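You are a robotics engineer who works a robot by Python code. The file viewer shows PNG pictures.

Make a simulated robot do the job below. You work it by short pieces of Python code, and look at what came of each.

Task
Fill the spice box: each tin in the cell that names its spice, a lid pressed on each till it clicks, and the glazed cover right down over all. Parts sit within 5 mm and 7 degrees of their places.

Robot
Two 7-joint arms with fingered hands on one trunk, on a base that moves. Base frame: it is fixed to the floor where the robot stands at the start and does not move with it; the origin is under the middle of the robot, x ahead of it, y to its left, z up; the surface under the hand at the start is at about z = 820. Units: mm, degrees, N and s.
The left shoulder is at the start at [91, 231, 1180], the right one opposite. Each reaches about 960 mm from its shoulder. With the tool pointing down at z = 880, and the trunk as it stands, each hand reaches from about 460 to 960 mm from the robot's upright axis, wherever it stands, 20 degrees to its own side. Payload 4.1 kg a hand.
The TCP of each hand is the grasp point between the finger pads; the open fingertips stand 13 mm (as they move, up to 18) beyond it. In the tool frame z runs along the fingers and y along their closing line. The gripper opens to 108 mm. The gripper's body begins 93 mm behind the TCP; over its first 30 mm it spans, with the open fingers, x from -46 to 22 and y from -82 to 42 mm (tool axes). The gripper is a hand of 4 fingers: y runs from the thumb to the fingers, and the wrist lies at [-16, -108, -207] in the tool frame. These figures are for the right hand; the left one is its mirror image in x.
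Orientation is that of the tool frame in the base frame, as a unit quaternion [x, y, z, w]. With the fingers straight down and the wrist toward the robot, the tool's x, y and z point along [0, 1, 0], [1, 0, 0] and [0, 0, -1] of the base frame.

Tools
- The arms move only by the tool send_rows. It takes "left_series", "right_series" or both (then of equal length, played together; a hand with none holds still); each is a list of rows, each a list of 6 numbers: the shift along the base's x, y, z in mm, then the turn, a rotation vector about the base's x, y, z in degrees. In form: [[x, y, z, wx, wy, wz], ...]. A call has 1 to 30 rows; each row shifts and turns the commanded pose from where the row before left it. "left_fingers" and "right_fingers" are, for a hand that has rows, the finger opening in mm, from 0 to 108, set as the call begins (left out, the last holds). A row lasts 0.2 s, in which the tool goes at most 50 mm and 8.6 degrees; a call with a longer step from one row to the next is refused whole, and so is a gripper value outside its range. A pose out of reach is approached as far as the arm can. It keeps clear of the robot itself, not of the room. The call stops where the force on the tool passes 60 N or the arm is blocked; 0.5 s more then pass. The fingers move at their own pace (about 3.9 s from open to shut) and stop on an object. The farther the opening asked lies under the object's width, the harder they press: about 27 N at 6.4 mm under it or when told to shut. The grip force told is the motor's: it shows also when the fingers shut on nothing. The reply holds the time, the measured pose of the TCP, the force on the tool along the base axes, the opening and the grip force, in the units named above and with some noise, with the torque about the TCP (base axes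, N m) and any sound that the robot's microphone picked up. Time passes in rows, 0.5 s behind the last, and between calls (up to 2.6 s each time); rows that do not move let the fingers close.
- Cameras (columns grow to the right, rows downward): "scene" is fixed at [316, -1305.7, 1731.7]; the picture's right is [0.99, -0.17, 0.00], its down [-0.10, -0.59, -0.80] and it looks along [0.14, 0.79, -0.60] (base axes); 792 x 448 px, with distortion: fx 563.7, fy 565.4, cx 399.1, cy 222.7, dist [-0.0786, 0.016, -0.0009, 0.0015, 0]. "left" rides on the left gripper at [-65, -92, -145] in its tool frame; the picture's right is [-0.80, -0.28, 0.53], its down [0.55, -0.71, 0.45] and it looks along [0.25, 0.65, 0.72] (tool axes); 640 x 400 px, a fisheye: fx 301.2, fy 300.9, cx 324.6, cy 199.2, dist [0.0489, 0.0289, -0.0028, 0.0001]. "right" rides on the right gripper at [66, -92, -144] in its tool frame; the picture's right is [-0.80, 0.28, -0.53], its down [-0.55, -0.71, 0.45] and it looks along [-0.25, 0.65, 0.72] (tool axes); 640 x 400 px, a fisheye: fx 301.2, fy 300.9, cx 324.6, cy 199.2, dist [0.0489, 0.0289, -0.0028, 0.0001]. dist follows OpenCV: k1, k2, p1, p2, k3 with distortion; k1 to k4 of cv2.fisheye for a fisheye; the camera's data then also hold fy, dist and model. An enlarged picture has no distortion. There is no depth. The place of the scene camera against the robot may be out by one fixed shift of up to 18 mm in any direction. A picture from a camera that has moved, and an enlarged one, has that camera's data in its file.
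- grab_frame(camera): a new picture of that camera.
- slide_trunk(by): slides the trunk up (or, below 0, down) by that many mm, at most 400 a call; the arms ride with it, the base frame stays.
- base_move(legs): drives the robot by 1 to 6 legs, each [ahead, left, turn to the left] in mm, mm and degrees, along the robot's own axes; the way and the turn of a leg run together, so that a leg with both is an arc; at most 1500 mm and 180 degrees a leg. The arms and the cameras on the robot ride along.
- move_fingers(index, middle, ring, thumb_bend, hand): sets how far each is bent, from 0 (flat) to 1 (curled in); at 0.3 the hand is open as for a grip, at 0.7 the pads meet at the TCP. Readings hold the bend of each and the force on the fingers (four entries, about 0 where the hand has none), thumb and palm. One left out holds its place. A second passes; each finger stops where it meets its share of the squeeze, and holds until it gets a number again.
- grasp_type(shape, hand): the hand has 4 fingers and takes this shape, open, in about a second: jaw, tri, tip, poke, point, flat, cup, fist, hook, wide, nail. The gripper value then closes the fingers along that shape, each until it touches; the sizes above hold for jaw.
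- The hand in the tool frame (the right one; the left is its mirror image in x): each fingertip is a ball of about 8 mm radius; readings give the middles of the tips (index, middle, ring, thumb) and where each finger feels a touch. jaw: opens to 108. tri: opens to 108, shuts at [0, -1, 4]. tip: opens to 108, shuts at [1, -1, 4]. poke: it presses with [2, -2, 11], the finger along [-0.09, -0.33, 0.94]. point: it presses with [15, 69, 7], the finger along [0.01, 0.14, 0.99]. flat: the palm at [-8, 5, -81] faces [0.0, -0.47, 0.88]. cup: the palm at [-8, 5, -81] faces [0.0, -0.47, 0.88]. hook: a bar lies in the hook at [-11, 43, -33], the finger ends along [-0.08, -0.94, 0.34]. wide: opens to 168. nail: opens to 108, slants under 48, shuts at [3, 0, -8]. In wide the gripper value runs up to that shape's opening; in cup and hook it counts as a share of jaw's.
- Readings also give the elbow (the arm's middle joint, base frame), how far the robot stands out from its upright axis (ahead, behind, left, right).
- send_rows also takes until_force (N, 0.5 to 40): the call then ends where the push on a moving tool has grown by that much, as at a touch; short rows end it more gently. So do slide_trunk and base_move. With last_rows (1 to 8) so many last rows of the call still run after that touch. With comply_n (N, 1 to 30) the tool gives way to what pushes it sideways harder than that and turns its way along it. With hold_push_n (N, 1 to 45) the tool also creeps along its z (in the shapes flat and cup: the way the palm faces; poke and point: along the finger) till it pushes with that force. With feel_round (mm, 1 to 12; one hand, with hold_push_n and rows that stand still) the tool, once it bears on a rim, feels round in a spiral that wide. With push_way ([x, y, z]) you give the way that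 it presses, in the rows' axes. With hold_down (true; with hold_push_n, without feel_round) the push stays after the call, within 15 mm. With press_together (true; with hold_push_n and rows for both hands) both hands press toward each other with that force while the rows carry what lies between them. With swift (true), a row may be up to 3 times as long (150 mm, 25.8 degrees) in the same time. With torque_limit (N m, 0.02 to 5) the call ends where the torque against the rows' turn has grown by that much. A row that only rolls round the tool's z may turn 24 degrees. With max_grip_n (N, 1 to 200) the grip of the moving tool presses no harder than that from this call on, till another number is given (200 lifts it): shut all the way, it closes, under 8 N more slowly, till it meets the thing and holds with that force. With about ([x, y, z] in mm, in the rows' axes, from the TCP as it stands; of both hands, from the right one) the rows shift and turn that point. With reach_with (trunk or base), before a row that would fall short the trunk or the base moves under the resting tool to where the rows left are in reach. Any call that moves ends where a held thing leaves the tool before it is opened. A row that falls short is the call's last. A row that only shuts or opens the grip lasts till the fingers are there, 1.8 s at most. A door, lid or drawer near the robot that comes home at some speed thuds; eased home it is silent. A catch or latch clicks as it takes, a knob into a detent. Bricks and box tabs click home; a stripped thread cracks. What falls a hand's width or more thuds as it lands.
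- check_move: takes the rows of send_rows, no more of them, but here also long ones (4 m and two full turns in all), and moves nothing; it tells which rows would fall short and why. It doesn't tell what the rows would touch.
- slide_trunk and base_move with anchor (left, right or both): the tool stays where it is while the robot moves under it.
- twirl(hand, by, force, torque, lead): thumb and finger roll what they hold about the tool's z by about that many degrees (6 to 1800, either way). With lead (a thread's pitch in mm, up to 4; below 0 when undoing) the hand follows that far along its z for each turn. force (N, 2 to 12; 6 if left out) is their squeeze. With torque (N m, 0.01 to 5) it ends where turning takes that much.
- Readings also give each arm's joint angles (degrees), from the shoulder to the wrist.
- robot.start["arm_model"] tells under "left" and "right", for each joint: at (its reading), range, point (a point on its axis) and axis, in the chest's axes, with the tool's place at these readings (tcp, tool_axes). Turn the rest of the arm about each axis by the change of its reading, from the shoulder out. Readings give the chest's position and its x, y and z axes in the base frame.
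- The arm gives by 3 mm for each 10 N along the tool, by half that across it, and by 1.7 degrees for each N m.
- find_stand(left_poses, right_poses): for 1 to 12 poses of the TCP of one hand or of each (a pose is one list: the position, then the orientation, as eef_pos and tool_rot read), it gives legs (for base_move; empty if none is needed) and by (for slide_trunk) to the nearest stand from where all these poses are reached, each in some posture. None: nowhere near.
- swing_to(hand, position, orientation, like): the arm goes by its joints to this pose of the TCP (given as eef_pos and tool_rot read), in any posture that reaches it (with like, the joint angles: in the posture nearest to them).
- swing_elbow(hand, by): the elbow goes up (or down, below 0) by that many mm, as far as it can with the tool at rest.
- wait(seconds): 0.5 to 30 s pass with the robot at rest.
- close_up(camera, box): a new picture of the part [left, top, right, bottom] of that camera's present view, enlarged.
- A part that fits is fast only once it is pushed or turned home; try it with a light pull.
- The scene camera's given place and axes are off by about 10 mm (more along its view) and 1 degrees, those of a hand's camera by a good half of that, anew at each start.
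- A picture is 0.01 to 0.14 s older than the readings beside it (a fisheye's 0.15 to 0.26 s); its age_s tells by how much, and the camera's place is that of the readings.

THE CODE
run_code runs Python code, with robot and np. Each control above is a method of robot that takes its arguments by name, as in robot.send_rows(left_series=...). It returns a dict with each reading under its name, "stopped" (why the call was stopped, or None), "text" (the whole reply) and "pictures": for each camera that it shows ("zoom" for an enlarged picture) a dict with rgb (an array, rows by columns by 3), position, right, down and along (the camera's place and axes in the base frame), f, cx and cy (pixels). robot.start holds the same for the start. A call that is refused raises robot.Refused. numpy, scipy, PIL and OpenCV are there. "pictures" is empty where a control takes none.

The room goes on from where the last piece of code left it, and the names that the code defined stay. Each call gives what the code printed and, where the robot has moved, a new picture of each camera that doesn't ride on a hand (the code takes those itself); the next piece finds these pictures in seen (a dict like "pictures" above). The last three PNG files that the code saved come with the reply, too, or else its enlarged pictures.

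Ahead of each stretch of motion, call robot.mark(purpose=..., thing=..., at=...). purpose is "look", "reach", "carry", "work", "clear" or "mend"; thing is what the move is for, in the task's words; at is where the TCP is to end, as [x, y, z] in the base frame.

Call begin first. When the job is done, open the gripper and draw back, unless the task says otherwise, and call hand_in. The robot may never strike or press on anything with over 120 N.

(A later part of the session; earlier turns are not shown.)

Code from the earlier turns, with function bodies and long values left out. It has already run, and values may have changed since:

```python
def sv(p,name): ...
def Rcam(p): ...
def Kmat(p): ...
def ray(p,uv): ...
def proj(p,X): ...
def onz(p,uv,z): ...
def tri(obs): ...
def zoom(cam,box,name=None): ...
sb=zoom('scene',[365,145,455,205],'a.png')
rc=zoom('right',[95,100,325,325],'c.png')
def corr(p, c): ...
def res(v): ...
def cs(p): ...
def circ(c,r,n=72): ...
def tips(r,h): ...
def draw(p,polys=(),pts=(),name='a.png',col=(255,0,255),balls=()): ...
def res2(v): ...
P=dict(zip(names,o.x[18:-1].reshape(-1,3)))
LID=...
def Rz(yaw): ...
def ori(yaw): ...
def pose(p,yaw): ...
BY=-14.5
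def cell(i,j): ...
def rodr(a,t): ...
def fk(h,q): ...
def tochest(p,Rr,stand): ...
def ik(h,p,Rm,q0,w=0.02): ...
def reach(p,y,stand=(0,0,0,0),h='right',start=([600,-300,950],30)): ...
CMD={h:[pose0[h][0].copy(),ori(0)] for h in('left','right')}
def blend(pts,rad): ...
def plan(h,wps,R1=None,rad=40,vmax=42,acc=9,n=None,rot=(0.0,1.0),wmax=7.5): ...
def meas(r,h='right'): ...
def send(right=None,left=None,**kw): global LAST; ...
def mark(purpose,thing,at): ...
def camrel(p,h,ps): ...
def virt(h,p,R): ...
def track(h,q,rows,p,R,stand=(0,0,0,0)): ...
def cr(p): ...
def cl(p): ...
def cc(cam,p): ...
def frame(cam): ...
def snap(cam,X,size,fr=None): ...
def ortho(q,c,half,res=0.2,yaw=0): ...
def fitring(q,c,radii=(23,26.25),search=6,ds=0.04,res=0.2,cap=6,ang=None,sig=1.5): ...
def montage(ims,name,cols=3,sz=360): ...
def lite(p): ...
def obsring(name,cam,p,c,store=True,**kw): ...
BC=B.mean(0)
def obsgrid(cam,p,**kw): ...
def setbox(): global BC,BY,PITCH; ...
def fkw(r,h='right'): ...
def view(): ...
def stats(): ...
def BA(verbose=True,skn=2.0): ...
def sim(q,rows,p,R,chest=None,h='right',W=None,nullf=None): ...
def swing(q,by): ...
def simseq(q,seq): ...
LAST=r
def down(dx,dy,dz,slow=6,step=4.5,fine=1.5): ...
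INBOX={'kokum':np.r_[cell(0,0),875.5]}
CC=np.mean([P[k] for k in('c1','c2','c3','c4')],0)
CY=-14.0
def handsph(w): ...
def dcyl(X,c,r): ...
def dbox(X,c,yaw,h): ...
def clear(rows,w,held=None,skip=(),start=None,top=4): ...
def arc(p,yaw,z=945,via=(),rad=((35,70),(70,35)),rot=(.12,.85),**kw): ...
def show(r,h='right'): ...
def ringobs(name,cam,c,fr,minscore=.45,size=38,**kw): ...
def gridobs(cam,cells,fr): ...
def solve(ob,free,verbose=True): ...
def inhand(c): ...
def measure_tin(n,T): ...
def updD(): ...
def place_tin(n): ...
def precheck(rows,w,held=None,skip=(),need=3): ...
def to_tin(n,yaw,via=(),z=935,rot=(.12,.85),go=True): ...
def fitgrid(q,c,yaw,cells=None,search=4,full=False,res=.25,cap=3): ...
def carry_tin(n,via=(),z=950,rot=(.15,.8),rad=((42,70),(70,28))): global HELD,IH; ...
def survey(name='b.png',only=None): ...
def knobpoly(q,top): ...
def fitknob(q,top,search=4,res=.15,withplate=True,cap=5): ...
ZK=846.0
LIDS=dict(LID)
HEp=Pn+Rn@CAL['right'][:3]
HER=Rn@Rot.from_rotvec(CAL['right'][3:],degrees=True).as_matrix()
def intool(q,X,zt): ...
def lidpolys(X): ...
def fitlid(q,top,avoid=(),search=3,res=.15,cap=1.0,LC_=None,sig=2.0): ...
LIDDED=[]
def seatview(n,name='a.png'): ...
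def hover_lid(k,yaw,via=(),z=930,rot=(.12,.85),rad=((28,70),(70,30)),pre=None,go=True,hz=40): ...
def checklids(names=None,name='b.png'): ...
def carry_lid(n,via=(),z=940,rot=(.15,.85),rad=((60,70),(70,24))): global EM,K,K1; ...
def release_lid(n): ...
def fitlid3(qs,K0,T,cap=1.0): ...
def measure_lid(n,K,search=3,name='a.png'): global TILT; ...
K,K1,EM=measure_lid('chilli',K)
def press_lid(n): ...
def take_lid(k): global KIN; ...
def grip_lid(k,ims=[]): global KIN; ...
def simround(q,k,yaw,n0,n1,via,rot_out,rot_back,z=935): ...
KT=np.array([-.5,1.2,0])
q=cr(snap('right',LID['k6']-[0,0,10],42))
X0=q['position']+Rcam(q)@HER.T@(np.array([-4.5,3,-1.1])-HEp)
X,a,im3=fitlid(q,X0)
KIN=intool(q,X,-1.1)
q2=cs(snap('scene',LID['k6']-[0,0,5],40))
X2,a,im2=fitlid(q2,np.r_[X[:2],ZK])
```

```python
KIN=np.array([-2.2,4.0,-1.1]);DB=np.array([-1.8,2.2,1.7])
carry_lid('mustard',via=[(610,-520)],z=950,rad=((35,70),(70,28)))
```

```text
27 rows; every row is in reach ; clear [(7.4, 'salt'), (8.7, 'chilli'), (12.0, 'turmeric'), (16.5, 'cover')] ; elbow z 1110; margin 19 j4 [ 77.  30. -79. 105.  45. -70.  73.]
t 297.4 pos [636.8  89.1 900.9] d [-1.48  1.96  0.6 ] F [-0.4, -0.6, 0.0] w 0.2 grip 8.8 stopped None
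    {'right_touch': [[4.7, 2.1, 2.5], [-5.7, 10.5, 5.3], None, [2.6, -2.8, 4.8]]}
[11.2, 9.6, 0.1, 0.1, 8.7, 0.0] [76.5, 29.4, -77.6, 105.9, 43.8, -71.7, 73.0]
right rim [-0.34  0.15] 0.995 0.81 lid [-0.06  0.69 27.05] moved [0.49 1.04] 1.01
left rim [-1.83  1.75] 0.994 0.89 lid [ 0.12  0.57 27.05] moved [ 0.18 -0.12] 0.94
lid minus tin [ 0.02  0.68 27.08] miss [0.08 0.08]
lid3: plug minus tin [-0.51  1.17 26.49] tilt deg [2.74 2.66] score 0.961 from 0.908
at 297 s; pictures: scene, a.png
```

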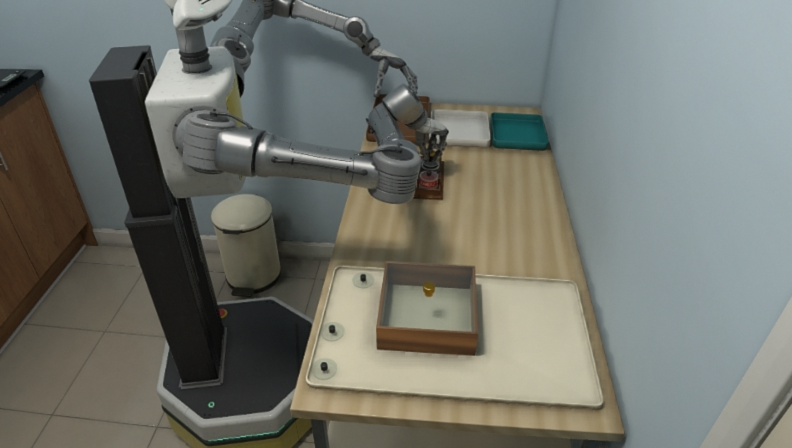

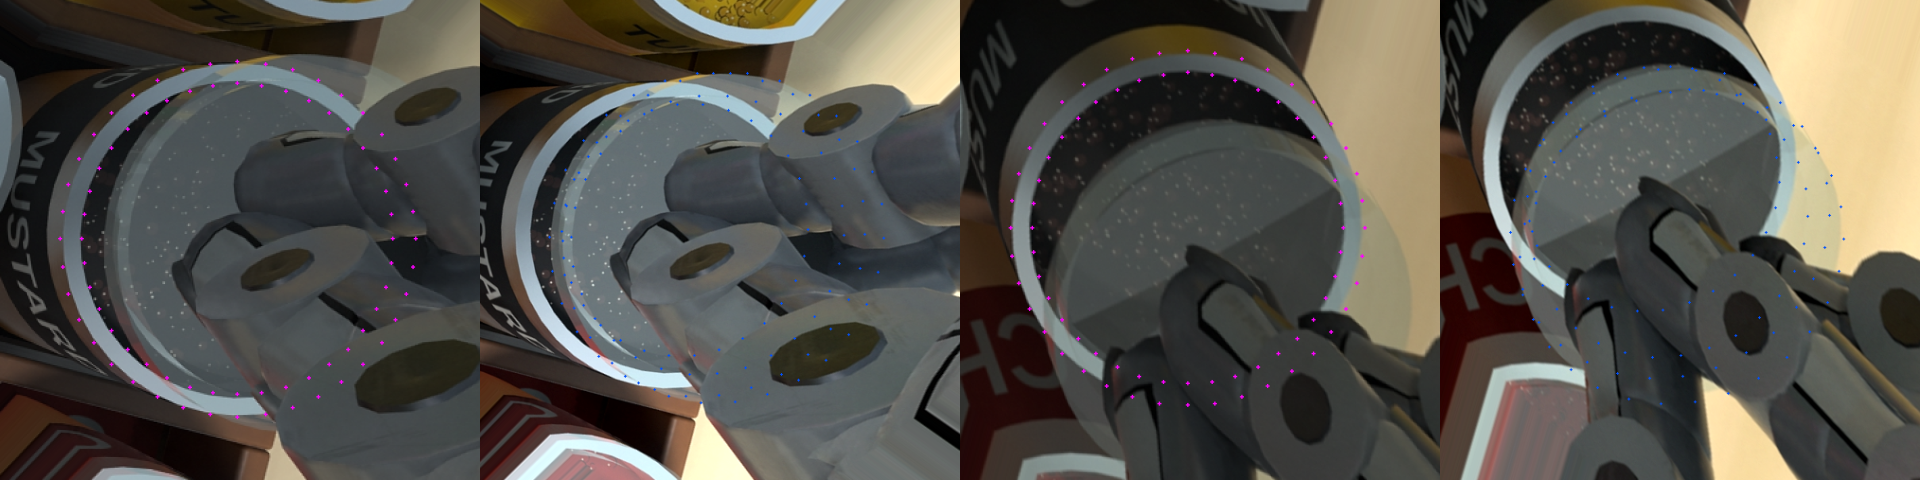

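```python
def grip_lid(k,ims=[]):
    global KIN
    q=cr(snap('right',LID[k]-[0,0,5],40));X,a,im2=fitknob(q,LID[k],search=7);kt=intool(q,X,-1.1);print('knob',X-LID[k],round(a,2),'in tool',kt);montage(ims+[im2],'c.png')
    assert a>.6 and np.linalg.norm((kt-KT)[:2])<3.5,'lid moved?'
    r=send(np.zeros((1,6)),right_fingers=0,max_grip_n=12)
    if r['right_finger forces'][4]<3: r=send(np.zeros((3,6)))
    print(r['right_fingertips'],r['right_finger forces']);LIDS.pop(k)
    q=cr(snap('right',LID[k]-[0,0,10],38));X,a,im3=fitlid(q,X,search=4.5);KIN=intool(q,X,-1.1);print('held',KIN,round(a,2));montage(ims+[im2,im3],'c.png')
    ft=np.array(r['right_fingertips']);assert 19<max(ft[0,1],ft[1,1])-ft[3,1]<27 and r['right_finger forces'][4]>3 and abs(KIN[0])<4.5
press_lid('mustard');KT=np.array([.2,1.4,0])
hover_lid('k7',80,via=[(540,-220)],hz=45,z=932,rot=(.1,.55))
checklids()
take_lid('k7');carry_lid('rose',via=[(545,-225)],z=940,rad=((45,70),(70,24)),rot=(.45,.9))
```

```text
t 299.7 pos [636.9  89.2 892.6] d [-1.26  2.59  7.49] F [0.0, -1.1, 1.1] w 0.0 grip 10.5 stopped stopped in row 9 (right hand): the force on the tool changed by as much as was asked; the commanded pose now lies on the row's line, as far along as the tool got
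    {'right_touch': [None, [-5.4, 11.6, 4.9], None, [2.2, -1.9, 3.8]]}
went 8.3 expected 10.2
t 301.2 pos [636.   89.  889.7] d [-2.16  2.39 -2.2 ] F [-3.7, -2.5, 20.6] w 1.8 grip 11.7 stopped None
    {'right_mean force': [-2.24, -0.98, 15.62], 'right_touch': [None, [-5.8, 11.4, 5.1], None, [3.5, -7.1, 8.9]], 'heard': 'snap'}
t 302.3 pos [636.2  88.  889.9] d [ -2.37   1.81 -11.  ] F [0.5, -0.7, 0.8] w 25.6 grip 0.0 stopped None
25 rows; every row is in reach ; clear [(11.5, 'turmeric'), (14.2, 'chilli'), (16.3, 'salt'), (25.1, 'cumin')] ; elbow z 1104; margin 12 j4 [  55.  117.  -95.  108.  151.  -56. -113.]
t 308.3 pos [ 284.  -570.   888.8] d [ 0.16  3.32 -1.5 ] F [0.8, 1.0, 0.6] w 26.2 grip 0.0 stopped None
lid on mustard knob minus rim [-0.04  0.03 16.38] miss 0.0 tin in cell [ 3.07 -1.76]
knob [ 1.8  -0.22  0.  ] 1.26 in tool [ 0.74  0.59 42.8 ]
t 312.1 pos [ 283.  -571.7  844.9] d [-0.3   2.19  1.4 ] F [-0.4, 0.1, 0.4] w 26.2 grip 0.0 stopped stopped in row 16 (right hand): the force on the tool changed by as much as was asked; the commanded pose now lies on the row's line, as far along as the tool got
knob [1.92 0.11 0.  ] 1.26 in tool [-0.97  1.6  -1.1 ]
t 313.8 pos [ 282.9 -571.6  845.2] d [-0.4   2.29  1.3 ] F [-0.1, -0.5, -0.1] w 6.4 grip 7.9 stopped None
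    {'right_mean force': [-0.05, 0.08, 0.36], 'right_touch': [[3.8, 1.4, 4.0], [-6.7, 6.4, 4.1], None, [-2.4, -6.8, 2.5]]}
[[9.0, 2.4, 3.2], [-9.8, 10.9, 3.2], [-26.2, -7.7, -64.2], [0.5, -13.9, 2.8]] [0.8, 3.5, 0.1, 0.0, 4.1, 0.0]
held [-3.39 -0.29 -1.1 ] 0.8
27 rows; every row is in reach ; clear [(13.2, 'cardamom'), (13.6, 'dal'), (25.9, 'on_dal'), (28.1, 'cover')] ; elbow z 1106; margin 10 j4 [ 80.  17. -82. 109.  41. -81.  87.]
t 320.5 pos [538.7 184.9 902.5] d [0.04 2.81 2.2 ] F [0.4, 0.2, -0.4] w 3.7 grip 11.9 stopped None
    {'right_touch': [[3.4, 0.9, 2.6], [-8.4, 6.0, 4.2], None, [-2.4, -6.0, 2.6]]}
[1.5, 10.5, 0.0, 0.0, 10.4, 0.0] [80.3, 16.7, -81.0, 109.7, 41.0, -82.2, 87.1]
right rim [-0.34  0.03] 0.984 0.60 lid [ 0.8   0.65 28.73] moved [-0.08 -0.34] 0.91
left rim [-0.    1.26] 0.994 0.71 lid [ 0.13  1.78 28.73] moved [-0.67  1.13] 0.95
lid minus tin [ 0.55  0.94 28.33] miss [0.53 0.53]
lid3: plug minus tin [ 0.23  0.59 27.56] tilt deg [-0.29  4.27] score 0.935 from 0.800
at 320 s; pictures: scene, b.png, c.png, a.png
```

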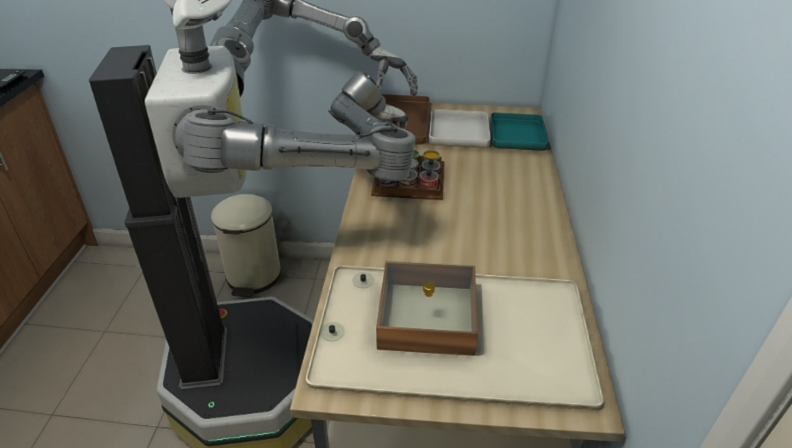

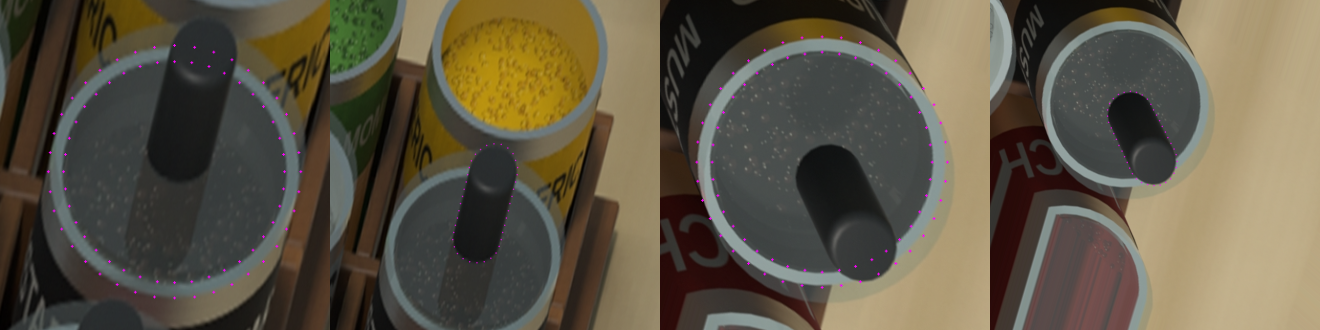

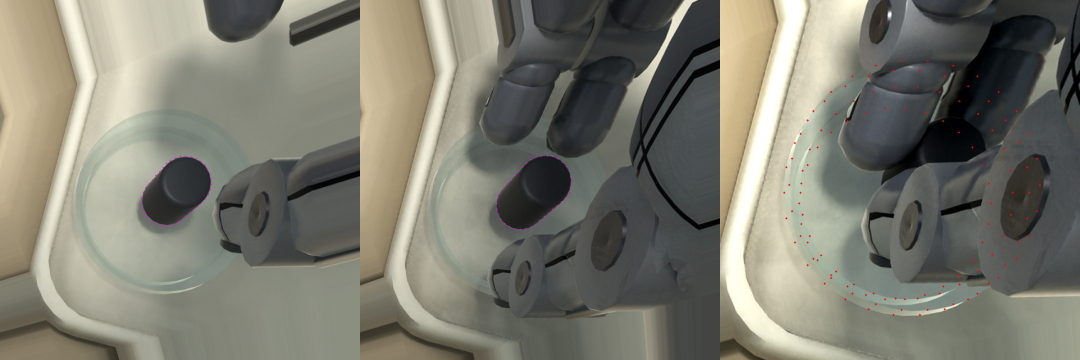

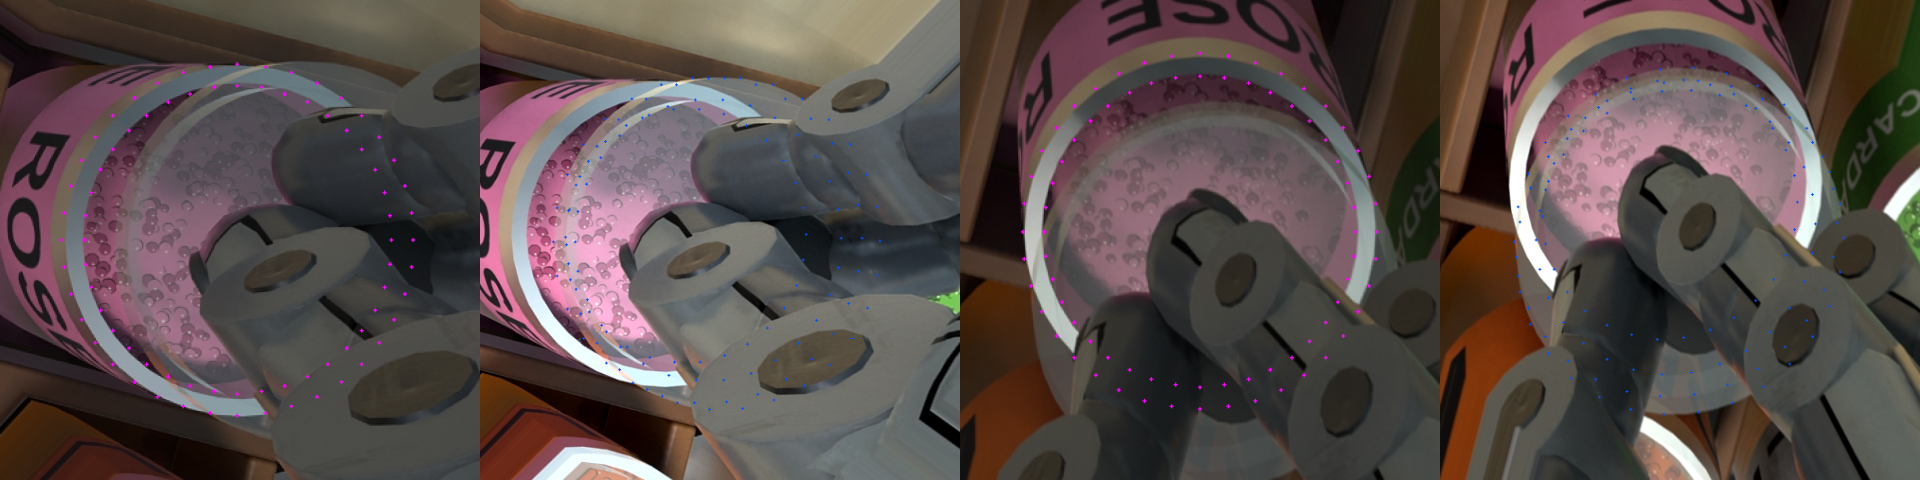

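```python
def press_lid(n):
    w=np.r_[-TILT*.75,0] if np.linalg.norm(TILT)>2 else np.zeros(3)
    dx,dy=(INBOX[n]-K-np.cross(np.radians(w),[0,0,-17]))[:2];dz=K[2]-INBOX[n][2]-16.3;zm=meas(LAST)[0][2]
    assert np.hypot(dx,dy)<5 and EM<.8 and 6<dz<16 and np.linalg.norm(TILT)<7
    mark('work','lid for the %s tin'%n,np.r_[CMD['right'][0][:2]+[dx,dy],889])
    rows=down(dx,dy,dz+5,slow=7.5,fine=1.25)
    rows[0,2],rows[1,2]=-1,-2;rows[0,3:]=w*.6;rows[1,3:]=w*.4;rows=np.r_[rows[:2],[[0,0,-1.5,0,0,0]],rows[2:]]
    r=send(rows,until_force=4);CMD['right'][0][2]=meas(r)[0][2]-0.7
    went=zm-meas(r)[0][2];print('went %.1f expected %.1f'%(went,dz));seatview(n)
    assert abs(went-dz)<2.8,'not seated'
    heard=r.get('heard')
    r=send(np.zeros((5,6)),hold_push_n=20,push_way=[0,0,-1]);heard=heard or r.get('heard')
    assert heard and 'snap' in str(heard),'no snap'
    release_lid(n)
def boxshift(name='d.png'):
    q=cs(zoom('scene',[365,145,455,205]));q0=cs(sb);a=ortho(q0,BC,150,.3,BY);b=ortho(q,BC,150,.3,BY)
    im=np.dstack([a[...,0],b[...,0],b[...,0]]);montage([b,im],name,2,900);return a,b
press_lid('rose');KT=np.array([.6,1.6,0])
hover_lid('k8',88,via=[(545,-205)],hz=45,z=932,rot=(.1,.6))
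checklids();A0,A1=boxshift()
take_lid('k8');carry_lid('cardamom',via=[(545,-205)],z=940,rad=((45,70),(70,24)),rot=(.4,.9))
montage([A1,np.dstack([A0[...,0],A1[...,0],A1[...,0]])],'c.png',2,900)
```

```text
t 322.6 pos [536.9 183.2 891. ] d [-0.59  1.77  6.96] F [-0.2, 0.4, 0.2] w 5.2 grip 12.3 stopped stopped in row 8 (right hand): the force on the tool changed by as much as was asked; the commanded pose now lies on the row's line, as far along as the tool got
    {'right_touch': [[3.6, 1.3, 3.0], [-6.4, 6.3, 4.2], None, [-1.1, -7.5, 3.0]]}
went 11.5 expected 11.3
t 324.1 pos [536.6 183.4 890.1] d [-0.89  1.97 -0.2 ] F [-1.2, -3.5, 22.2] w 4.1 grip 11.8 stopped None
    {'right_mean force': [-0.76, -1.74, 16.11], 'right_touch': [[2.4, -0.6, 3.4], [-6.9, 7.1, 5.1], None, [1.5, -11.6, 8.3]], 'heard': 'snap'}
t 325.2 pos [535.6 183.8 890.2] d [-1.89  2.37 -9.1 ] F [1.6, 0.9, 5.2] w 23.5 grip 0.0 stopped None
    {'right_touch': [[11.3, 15.5, 12.9], None, None, [3.2, -22.0, 11.0]]}
25 rows; every row is in reach ; clear [(11.8, 'cardamom'), (18.8, 'dal'), (26.3, 'on_dal'), (27.6, 'cover')] ; elbow z 1093; margin 11 j4 [  59.  115.  -92.  123.  140.  -49. -100.]
t 331.6 pos [ 308.5 -475.4  891.6] d [0.18 1.59 1.3 ] F [-0.2, -0.5, 0.3] w 25.4 grip 0.0 stopped None
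lid on rose knob minus rim [ 0.03 -0.09 16.3 ] miss 0.1 tin in cell [1.54 2.54]
knob [-0.1   0.49  0.  ] 1.17 in tool [ 1.22  2.73 45.6 ]
t 335.1 pos [ 307.7 -475.   846.2] d [-0.15  1.08  5.5 ] F [-0.4, -0.2, 0.2] w 25.6 grip 0.2 stopped stopped in row 15 (right hand): the force on the tool changed by as much as was asked; the commanded pose now lies on the row's line, as far along as the tool got
knob [ 2.4  -0.61  0.  ] 1.11 in tool [ 0.7   0.28 -1.1 ]
t 336.8 pos [ 307.6 -474.7  846. ] d [-0.25  1.38  0.8 ] F [-0.4, 0.2, -0.1] w 5.4 grip 8.7 stopped None
    {'right_mean force': [-0.09, 0.02, 0.68], 'right_touch': [[4.9, 7.2, 5.6], [-6.0, 6.6, 3.5], None, [0.1, -4.7, 3.9]]}
[[10.2, 9.0, 4.2], [-10.1, 10.2, 3.8], [-26.6, -6.5, -64.8], [1.6, -10.1, 3.4]] [5.1, 4.2, 0.0, 0.0, 11.0, 0.1]
held [-0.4   2.47 -1.1 ] 0.89
25 rows; every row is in reach ; clear [(8.6, 'rose'), (8.7, 'salt'), (13.7, 'turmeric'), (23.6, 'on_salt')] ; elbow z 1125; margin 13 j4 [ 82.  21. -83. 103.  44. -73.  82.]
t 343.1 pos [596.2 163.9 900.1] d [-0.39  3.14 -0.2 ] F [0.6, 1.0, 0.4] w 5.9 grip 10.3 stopped None
    {'right_touch': [[5.2, 6.2, 4.4], [-6.0, 7.2, 5.2], None, [0.3, -5.1, 2.8]]}
[3.3, 4.7, 0.1, 0.0, 8.2, 0.0] [82.6, 20.8, -82.4, 103.7, 44.6, -73.5, 81.9]
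right rim [-0.03  0.59] 0.993 0.72 lid [ 1.55  0.39 26.56] moved [-0.27 -0.1 ] 0.99
left rim [-0.2   0.37] 0.994 0.75 lid [ 0.86  0.95 26.56] moved [-0.69  0.56] 0.93
lid minus tin [ 1.26  0.52 26.4 ] miss [0.35 0.35]
lid3: plug minus tin [ 1.27  0.55 26.61] tilt deg [1.07 1.  ] score 0.940 from 0.852
at 343 s; pictures: scene, d.png, a.png, c.png
```

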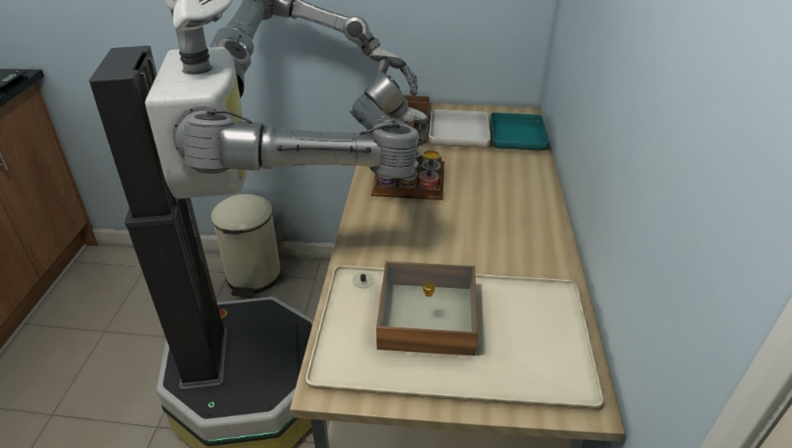

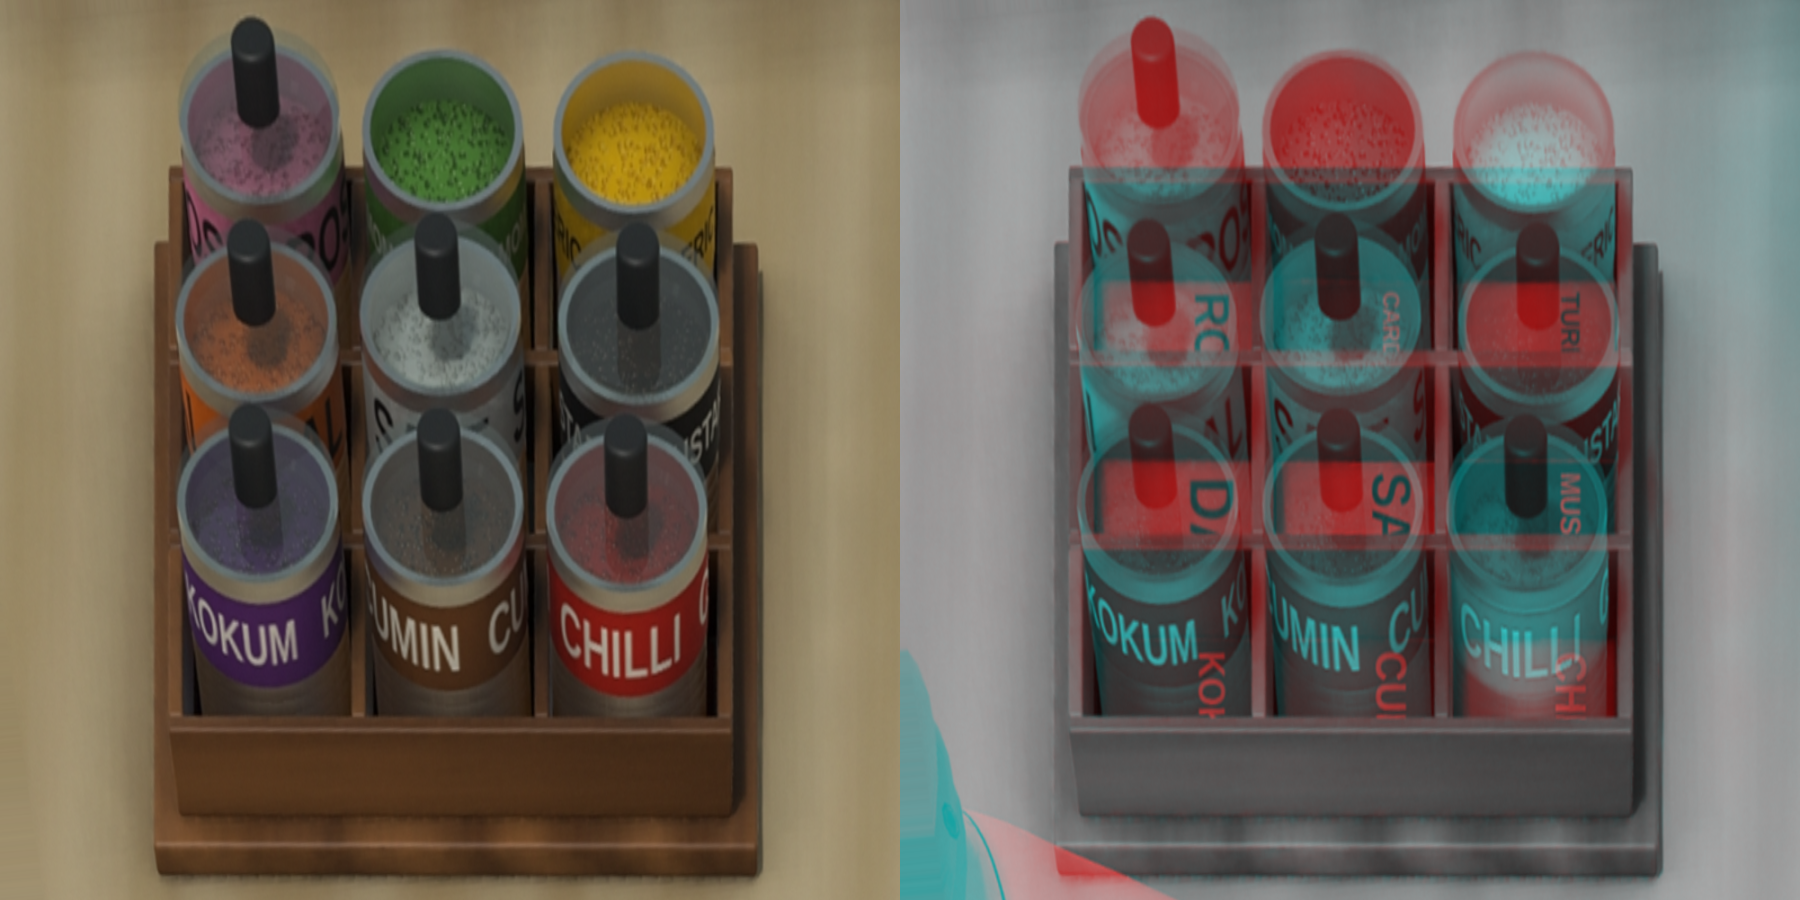

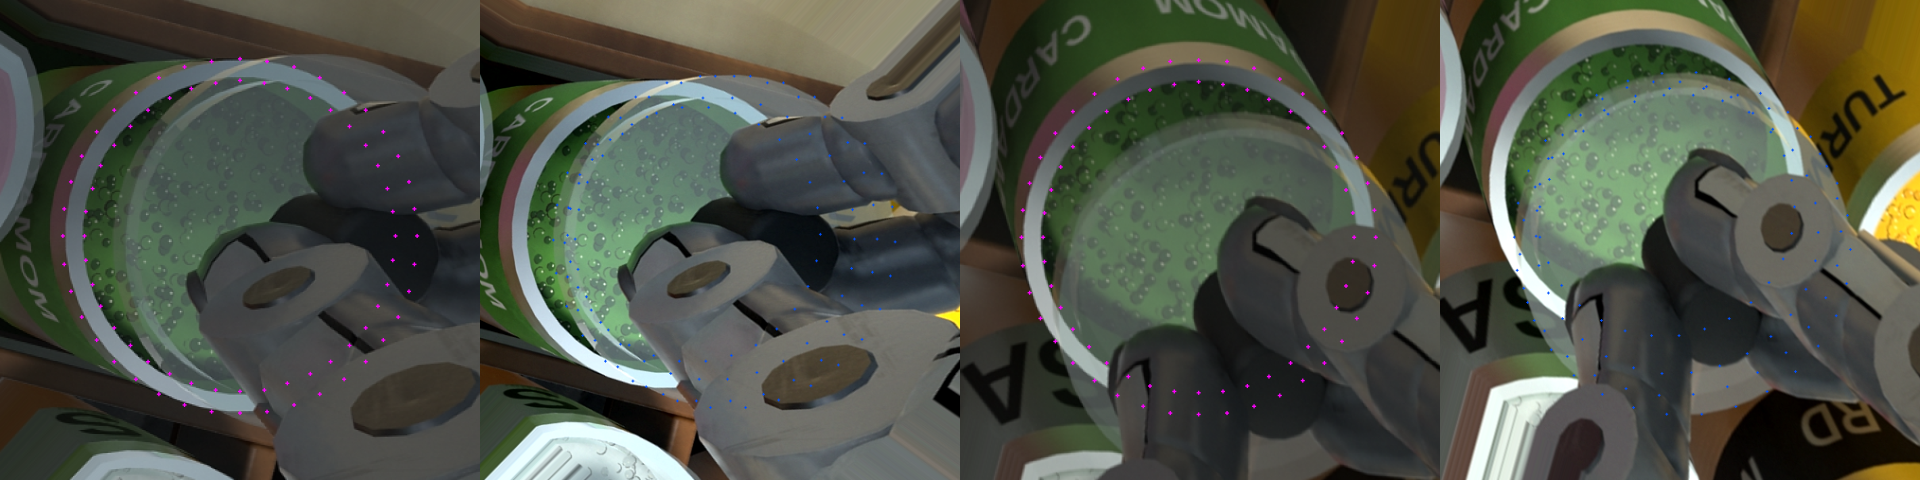

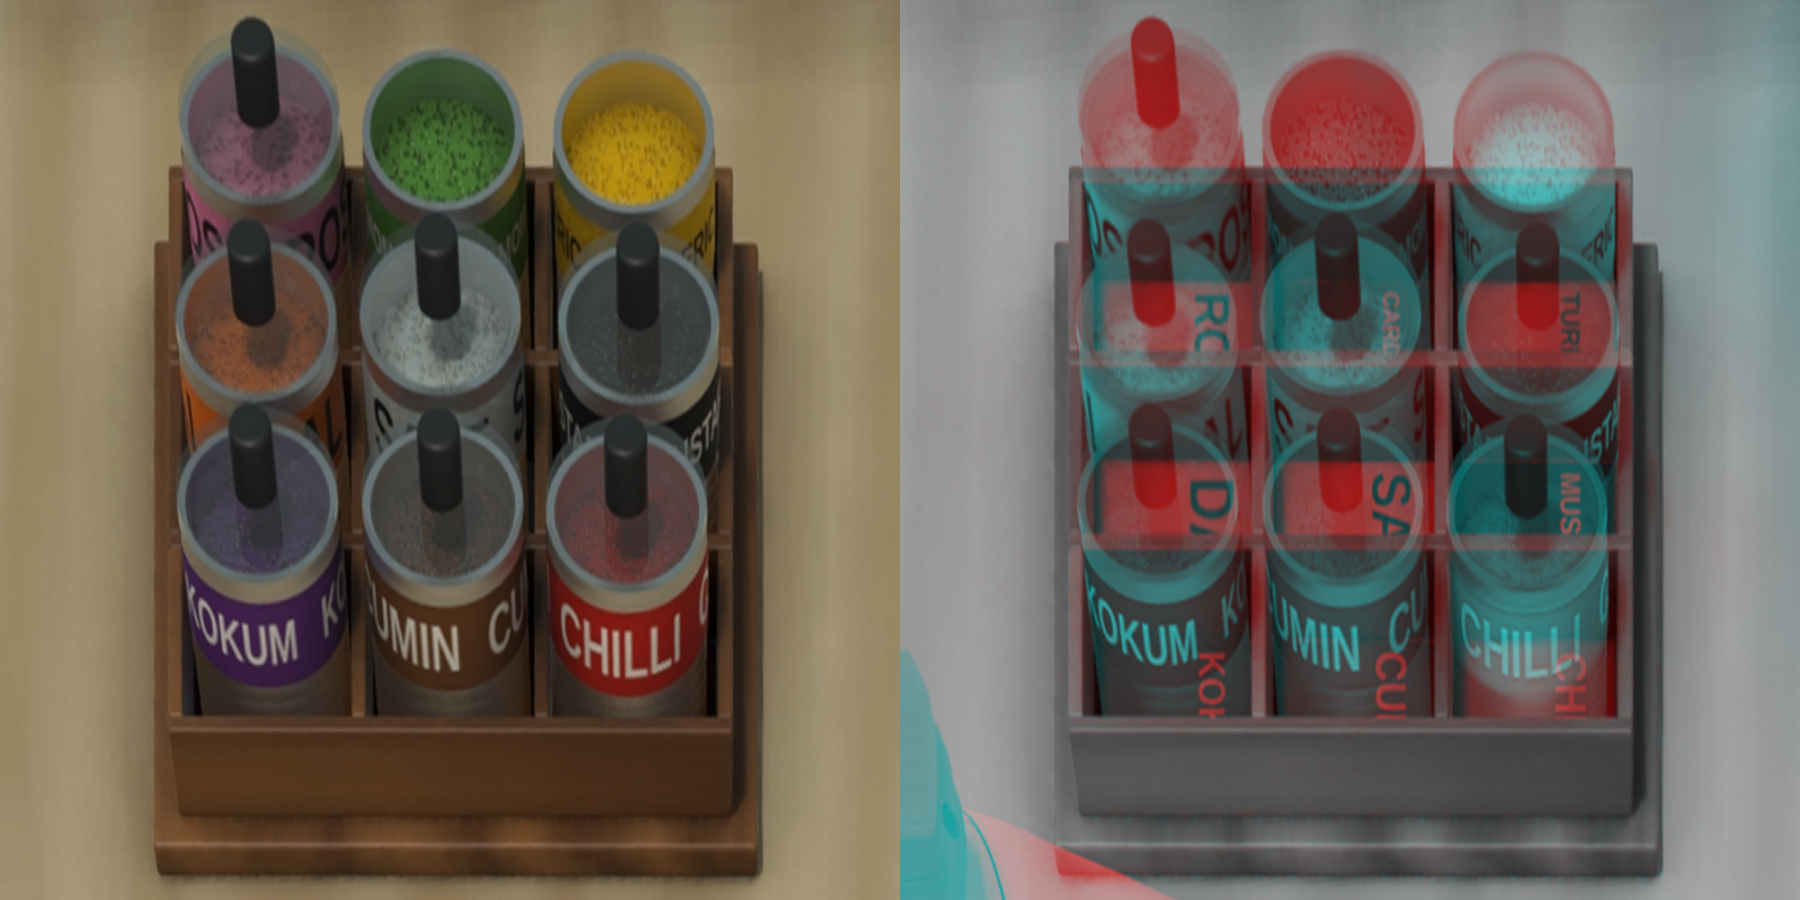

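```python
press_lid('cardamom')
hover_lid('k9',98,via=[(540,-170)],hz=45,z=925,rot=(.1,.7))
checklids()
take_lid('k9');carry_lid('turmeric',via=[(540,-170)],z=935,rad=((35,70),(60,20)),rot=(.3,.9))
```

```text
t 345.3 pos [595.6 163.7 890.7] d [0.28 3.49 5.71] F [1.2, -0.6, 1.4] w 4.7 grip 12.0 stopped stopped in row 9 (right hand): the force on the tool changed by as much as was asked; the commanded pose now lies on the row's line, as far along as the tool got
    {'right_touch': [[4.9, 5.6, 4.7], [-4.9, 7.7, 7.0], None, [-0.5, -5.2, 3.6]]}
went 9.4 expected 10.3
t 346.8 pos [595.1 163.3 890.3] d [-0.22  3.09  0.3 ] F [0.0, -1.0, 20.4] w 5.5 grip 11.9 stopped None
    {'right_mean force': [0.05, -0.54, 15.37], 'right_touch': [[5.6, 7.6, 9.2], [-6.1, 7.1, 6.1], None, [2.2, -7.8, 8.1]], 'heard': 'snap'}
t 347.9 pos [595.5 162.2 889.1] d [ 0.18  1.99 -9.9 ] F [-0.9, 0.5, 1.5] w 26.1 grip 0.0 stopped None
    {'right_touch': [[8.7, 21.0, 11.8], [-14.5, 19.2, 12.2], None, None]}
21 rows; every row is in reach ; clear [(11.0, 'turmeric'), (12.7, 'cover'), (14.1, 'salt'), (16.9, 'rose')] ; elbow z 1116; margin 10 j4 [ 61.  96. -82. 132. 123. -45. -70.]
t 353.4 pos [ 391.8 -326.8  891. ] d [-1.32  1.44  0.7 ] F [0.1, -0.3, -0.1] w 25.4 grip 0.1 stopped None
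lid on cardamom knob minus rim [-0.   -0.1  16.31] miss 0.1 tin in cell [0.98 0.21]
knob [ 0.75 -1.28  0.  ] 1.19 in tool [ 0.9   0.49 45.  ]
t 357.2 pos [ 392.7 -327.2  846.4] d [-0.3   1.95  5.1 ] F [-0.1, -0.2, -0.3] w 25.3 grip 0.0 stopped stopped in row 16 (right hand): the force on the tool changed by as much as was asked; the commanded pose now lies on the row's line, as far along as the tool got
knob [ 1.15 -0.62  0.  ] 1.09 in tool [ 1.39  1.34 -1.1 ]
t 358.9 pos [ 392.7 -327.2  846.8] d [-0.3   1.95  1.4 ] F [0.0, -0.2, 0.9] w 2.9 grip 9.7 stopped None
    {'right_mean force': [-0.06, -0.07, 0.46], 'right_touch': [[6.5, 5.6, 6.2], [-5.4, 5.1, 5.0], None, [-0.1, -7.1, 2.8]]}
[[9.9, 7.7, 5.3], [-9.6, 7.7, 3.8], [-26.7, -8.1, -65.4], [-0.2, -12.5, 3.1]] [6.7, 4.1, 0.0, 0.0, 9.0, 0.0]
held [ 0.86 -0.61 -1.1 ] 0.96
21 rows; every row is in reach ; clear [(8.8, 'mustard'), (11.1, 'cardamom'), (13.1, 'cover'), (21.5, 'on_mustard')] ; elbow z 1136; margin 10 j4 [ 84.  22. -84.  94.  49. -65.  74.]
t 364.3 pos [658.5 144.7 900.9] d [-1.05 -0.12  0.6 ] F [0.1, -0.8, 0.4] w 3.4 grip 11.9 stopped None
    {'right_touch': [[5.2, 4.1, 4.6], [-4.8, 4.5, 5.5], None, [0.0, -7.5, 4.2]]}
[7.1, 5.1, 0.0, 0.0, 11.0, 0.0] [83.9, 22.3, -82.7, 94.9, 48.3, -66.4, 74.2]
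right rim [ 0.25 -1.41] 0.996 0.70 lid [-0.31 -0.63 26.81] moved [-1.49  0.27] 0.93
left rim [-0.49  0.95] 0.993 0.75 lid [ 1.43  0.04 26.81] moved [1.74 0.67] 0.90
lid minus tin [ 1.6  -0.96 25.25] miss [0.67 0.67]
lid3: plug minus tin [ 1.63 -0.54 25.18] tilt deg [0.81 2.74] score 0.919 from 0.766
at 364 s; pictures: scene, b.png, c.png, a.png
```

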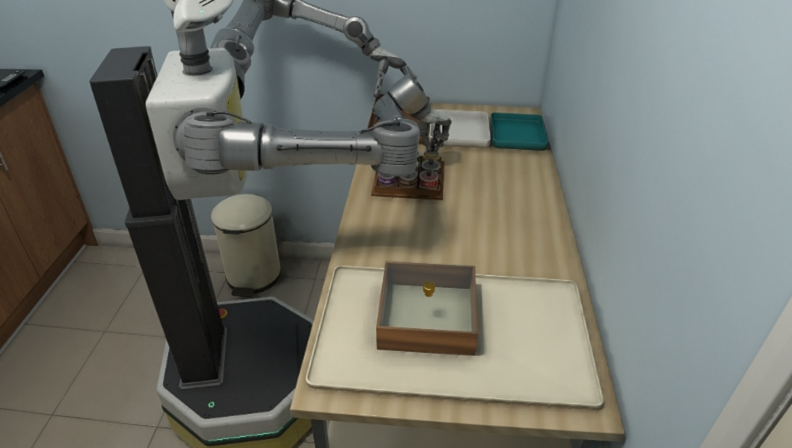

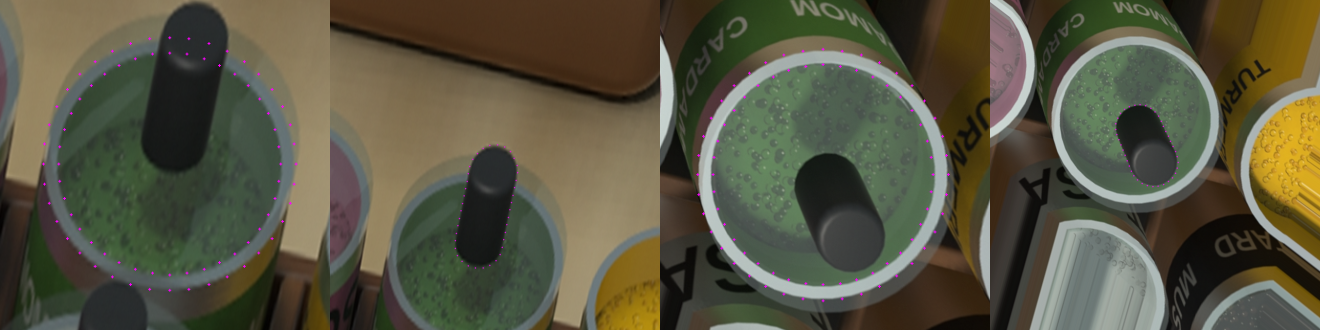

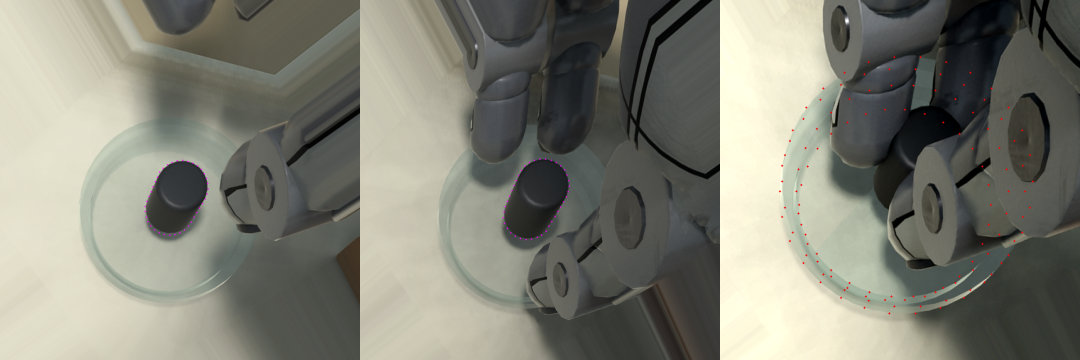

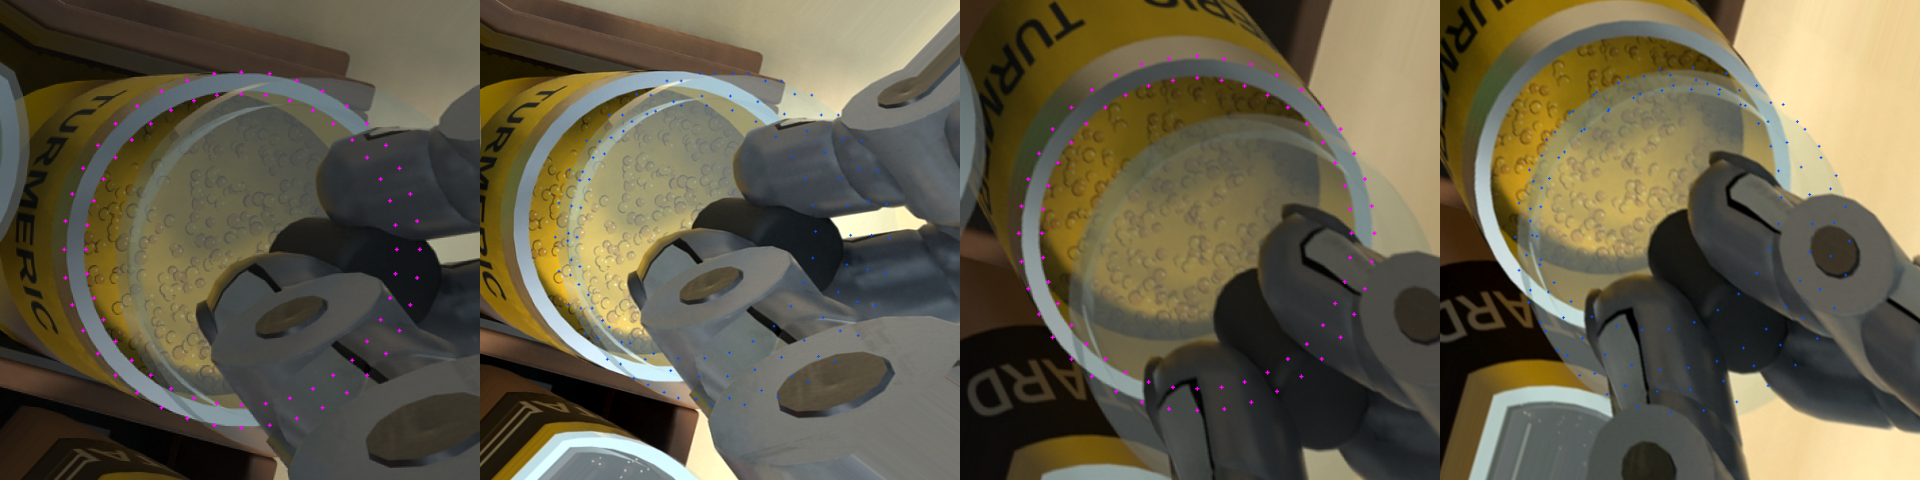

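```python
press_lid('turmeric')
print(CC,P['ck'],[P[k] for k in('c1','c2','c3','c4')])
sk=cs(snap('scene',P['ck']-[0,0,10],28));sv(sk,'a.png');print(sk['f']/np.linalg.norm(P['ck']-sk['position']),proj(sk,[P['ck'],P['ck']-[0,0,10],P['ck']+[10,0,0],P['ck']+[0,10,0]]))
sc2=cs(zoom('scene',[368,255,488,358]))
montage([ortho(sc2,CC,115,.25,CY),ortho(cr(rc),CC,115,.25,CY)],'b.png',2,921)
```

```text
t 366.6 pos [657.  147.2 891.3] d [-0.31  1.66  4.88] F [1.1, -0.6, 1.4] w 4.6 grip 12.0 stopped stopped in row 9 (right hand): the force on the tool changed by as much as was asked; the commanded pose now lies on the row's line, as far along as the tool got
    {'right_touch': [[5.7, 5.2, 5.1], [-4.7, 4.9, 6.4], None, [0.2, -7.4, 3.2]]}
went 9.6 expected 8.9
t 368.1 pos [657.5 146.8 890.3] d [ 0.19  1.26 -0.3 ] F [0.2, -2.8, 19.8] w 3.3 grip 12.1 stopped None
    {'right_mean force': [0.98, -1.76, 15.94], 'right_touch': [[6.5, 5.1, 8.2], [-5.0, 3.4, 4.3], None, [1.9, -10.8, 8.0]], 'heard': 'snap'}
t 369.2 pos [657.6 149.6 891.1] d [ 0.29  4.06 -8.5 ] F [0.0, 0.0, 2.6] w 25.1 grip 0.0 stopped None
    {'right_touch': [[15.3, 20.0, 12.4], None, None, [3.0, -25.8, 12.4]]}
[ 516.82 -457.94  893.62] [ 517.32 -457.4   917.72] [array([ 442.77, -335.9 ,  893.62]), array([ 639.82, -385.05,  893.62]), array([ 591.03, -579.14,  893.61]), array([ 393.64, -531.66,  893.64])]
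7.023151041084916 [[398.86 175.72]
 [395.96 227.2 ]
 [467.97 167.84]
 [383.91 127.75]]
at 370 s; pictures: scene, a.png, b.png
```

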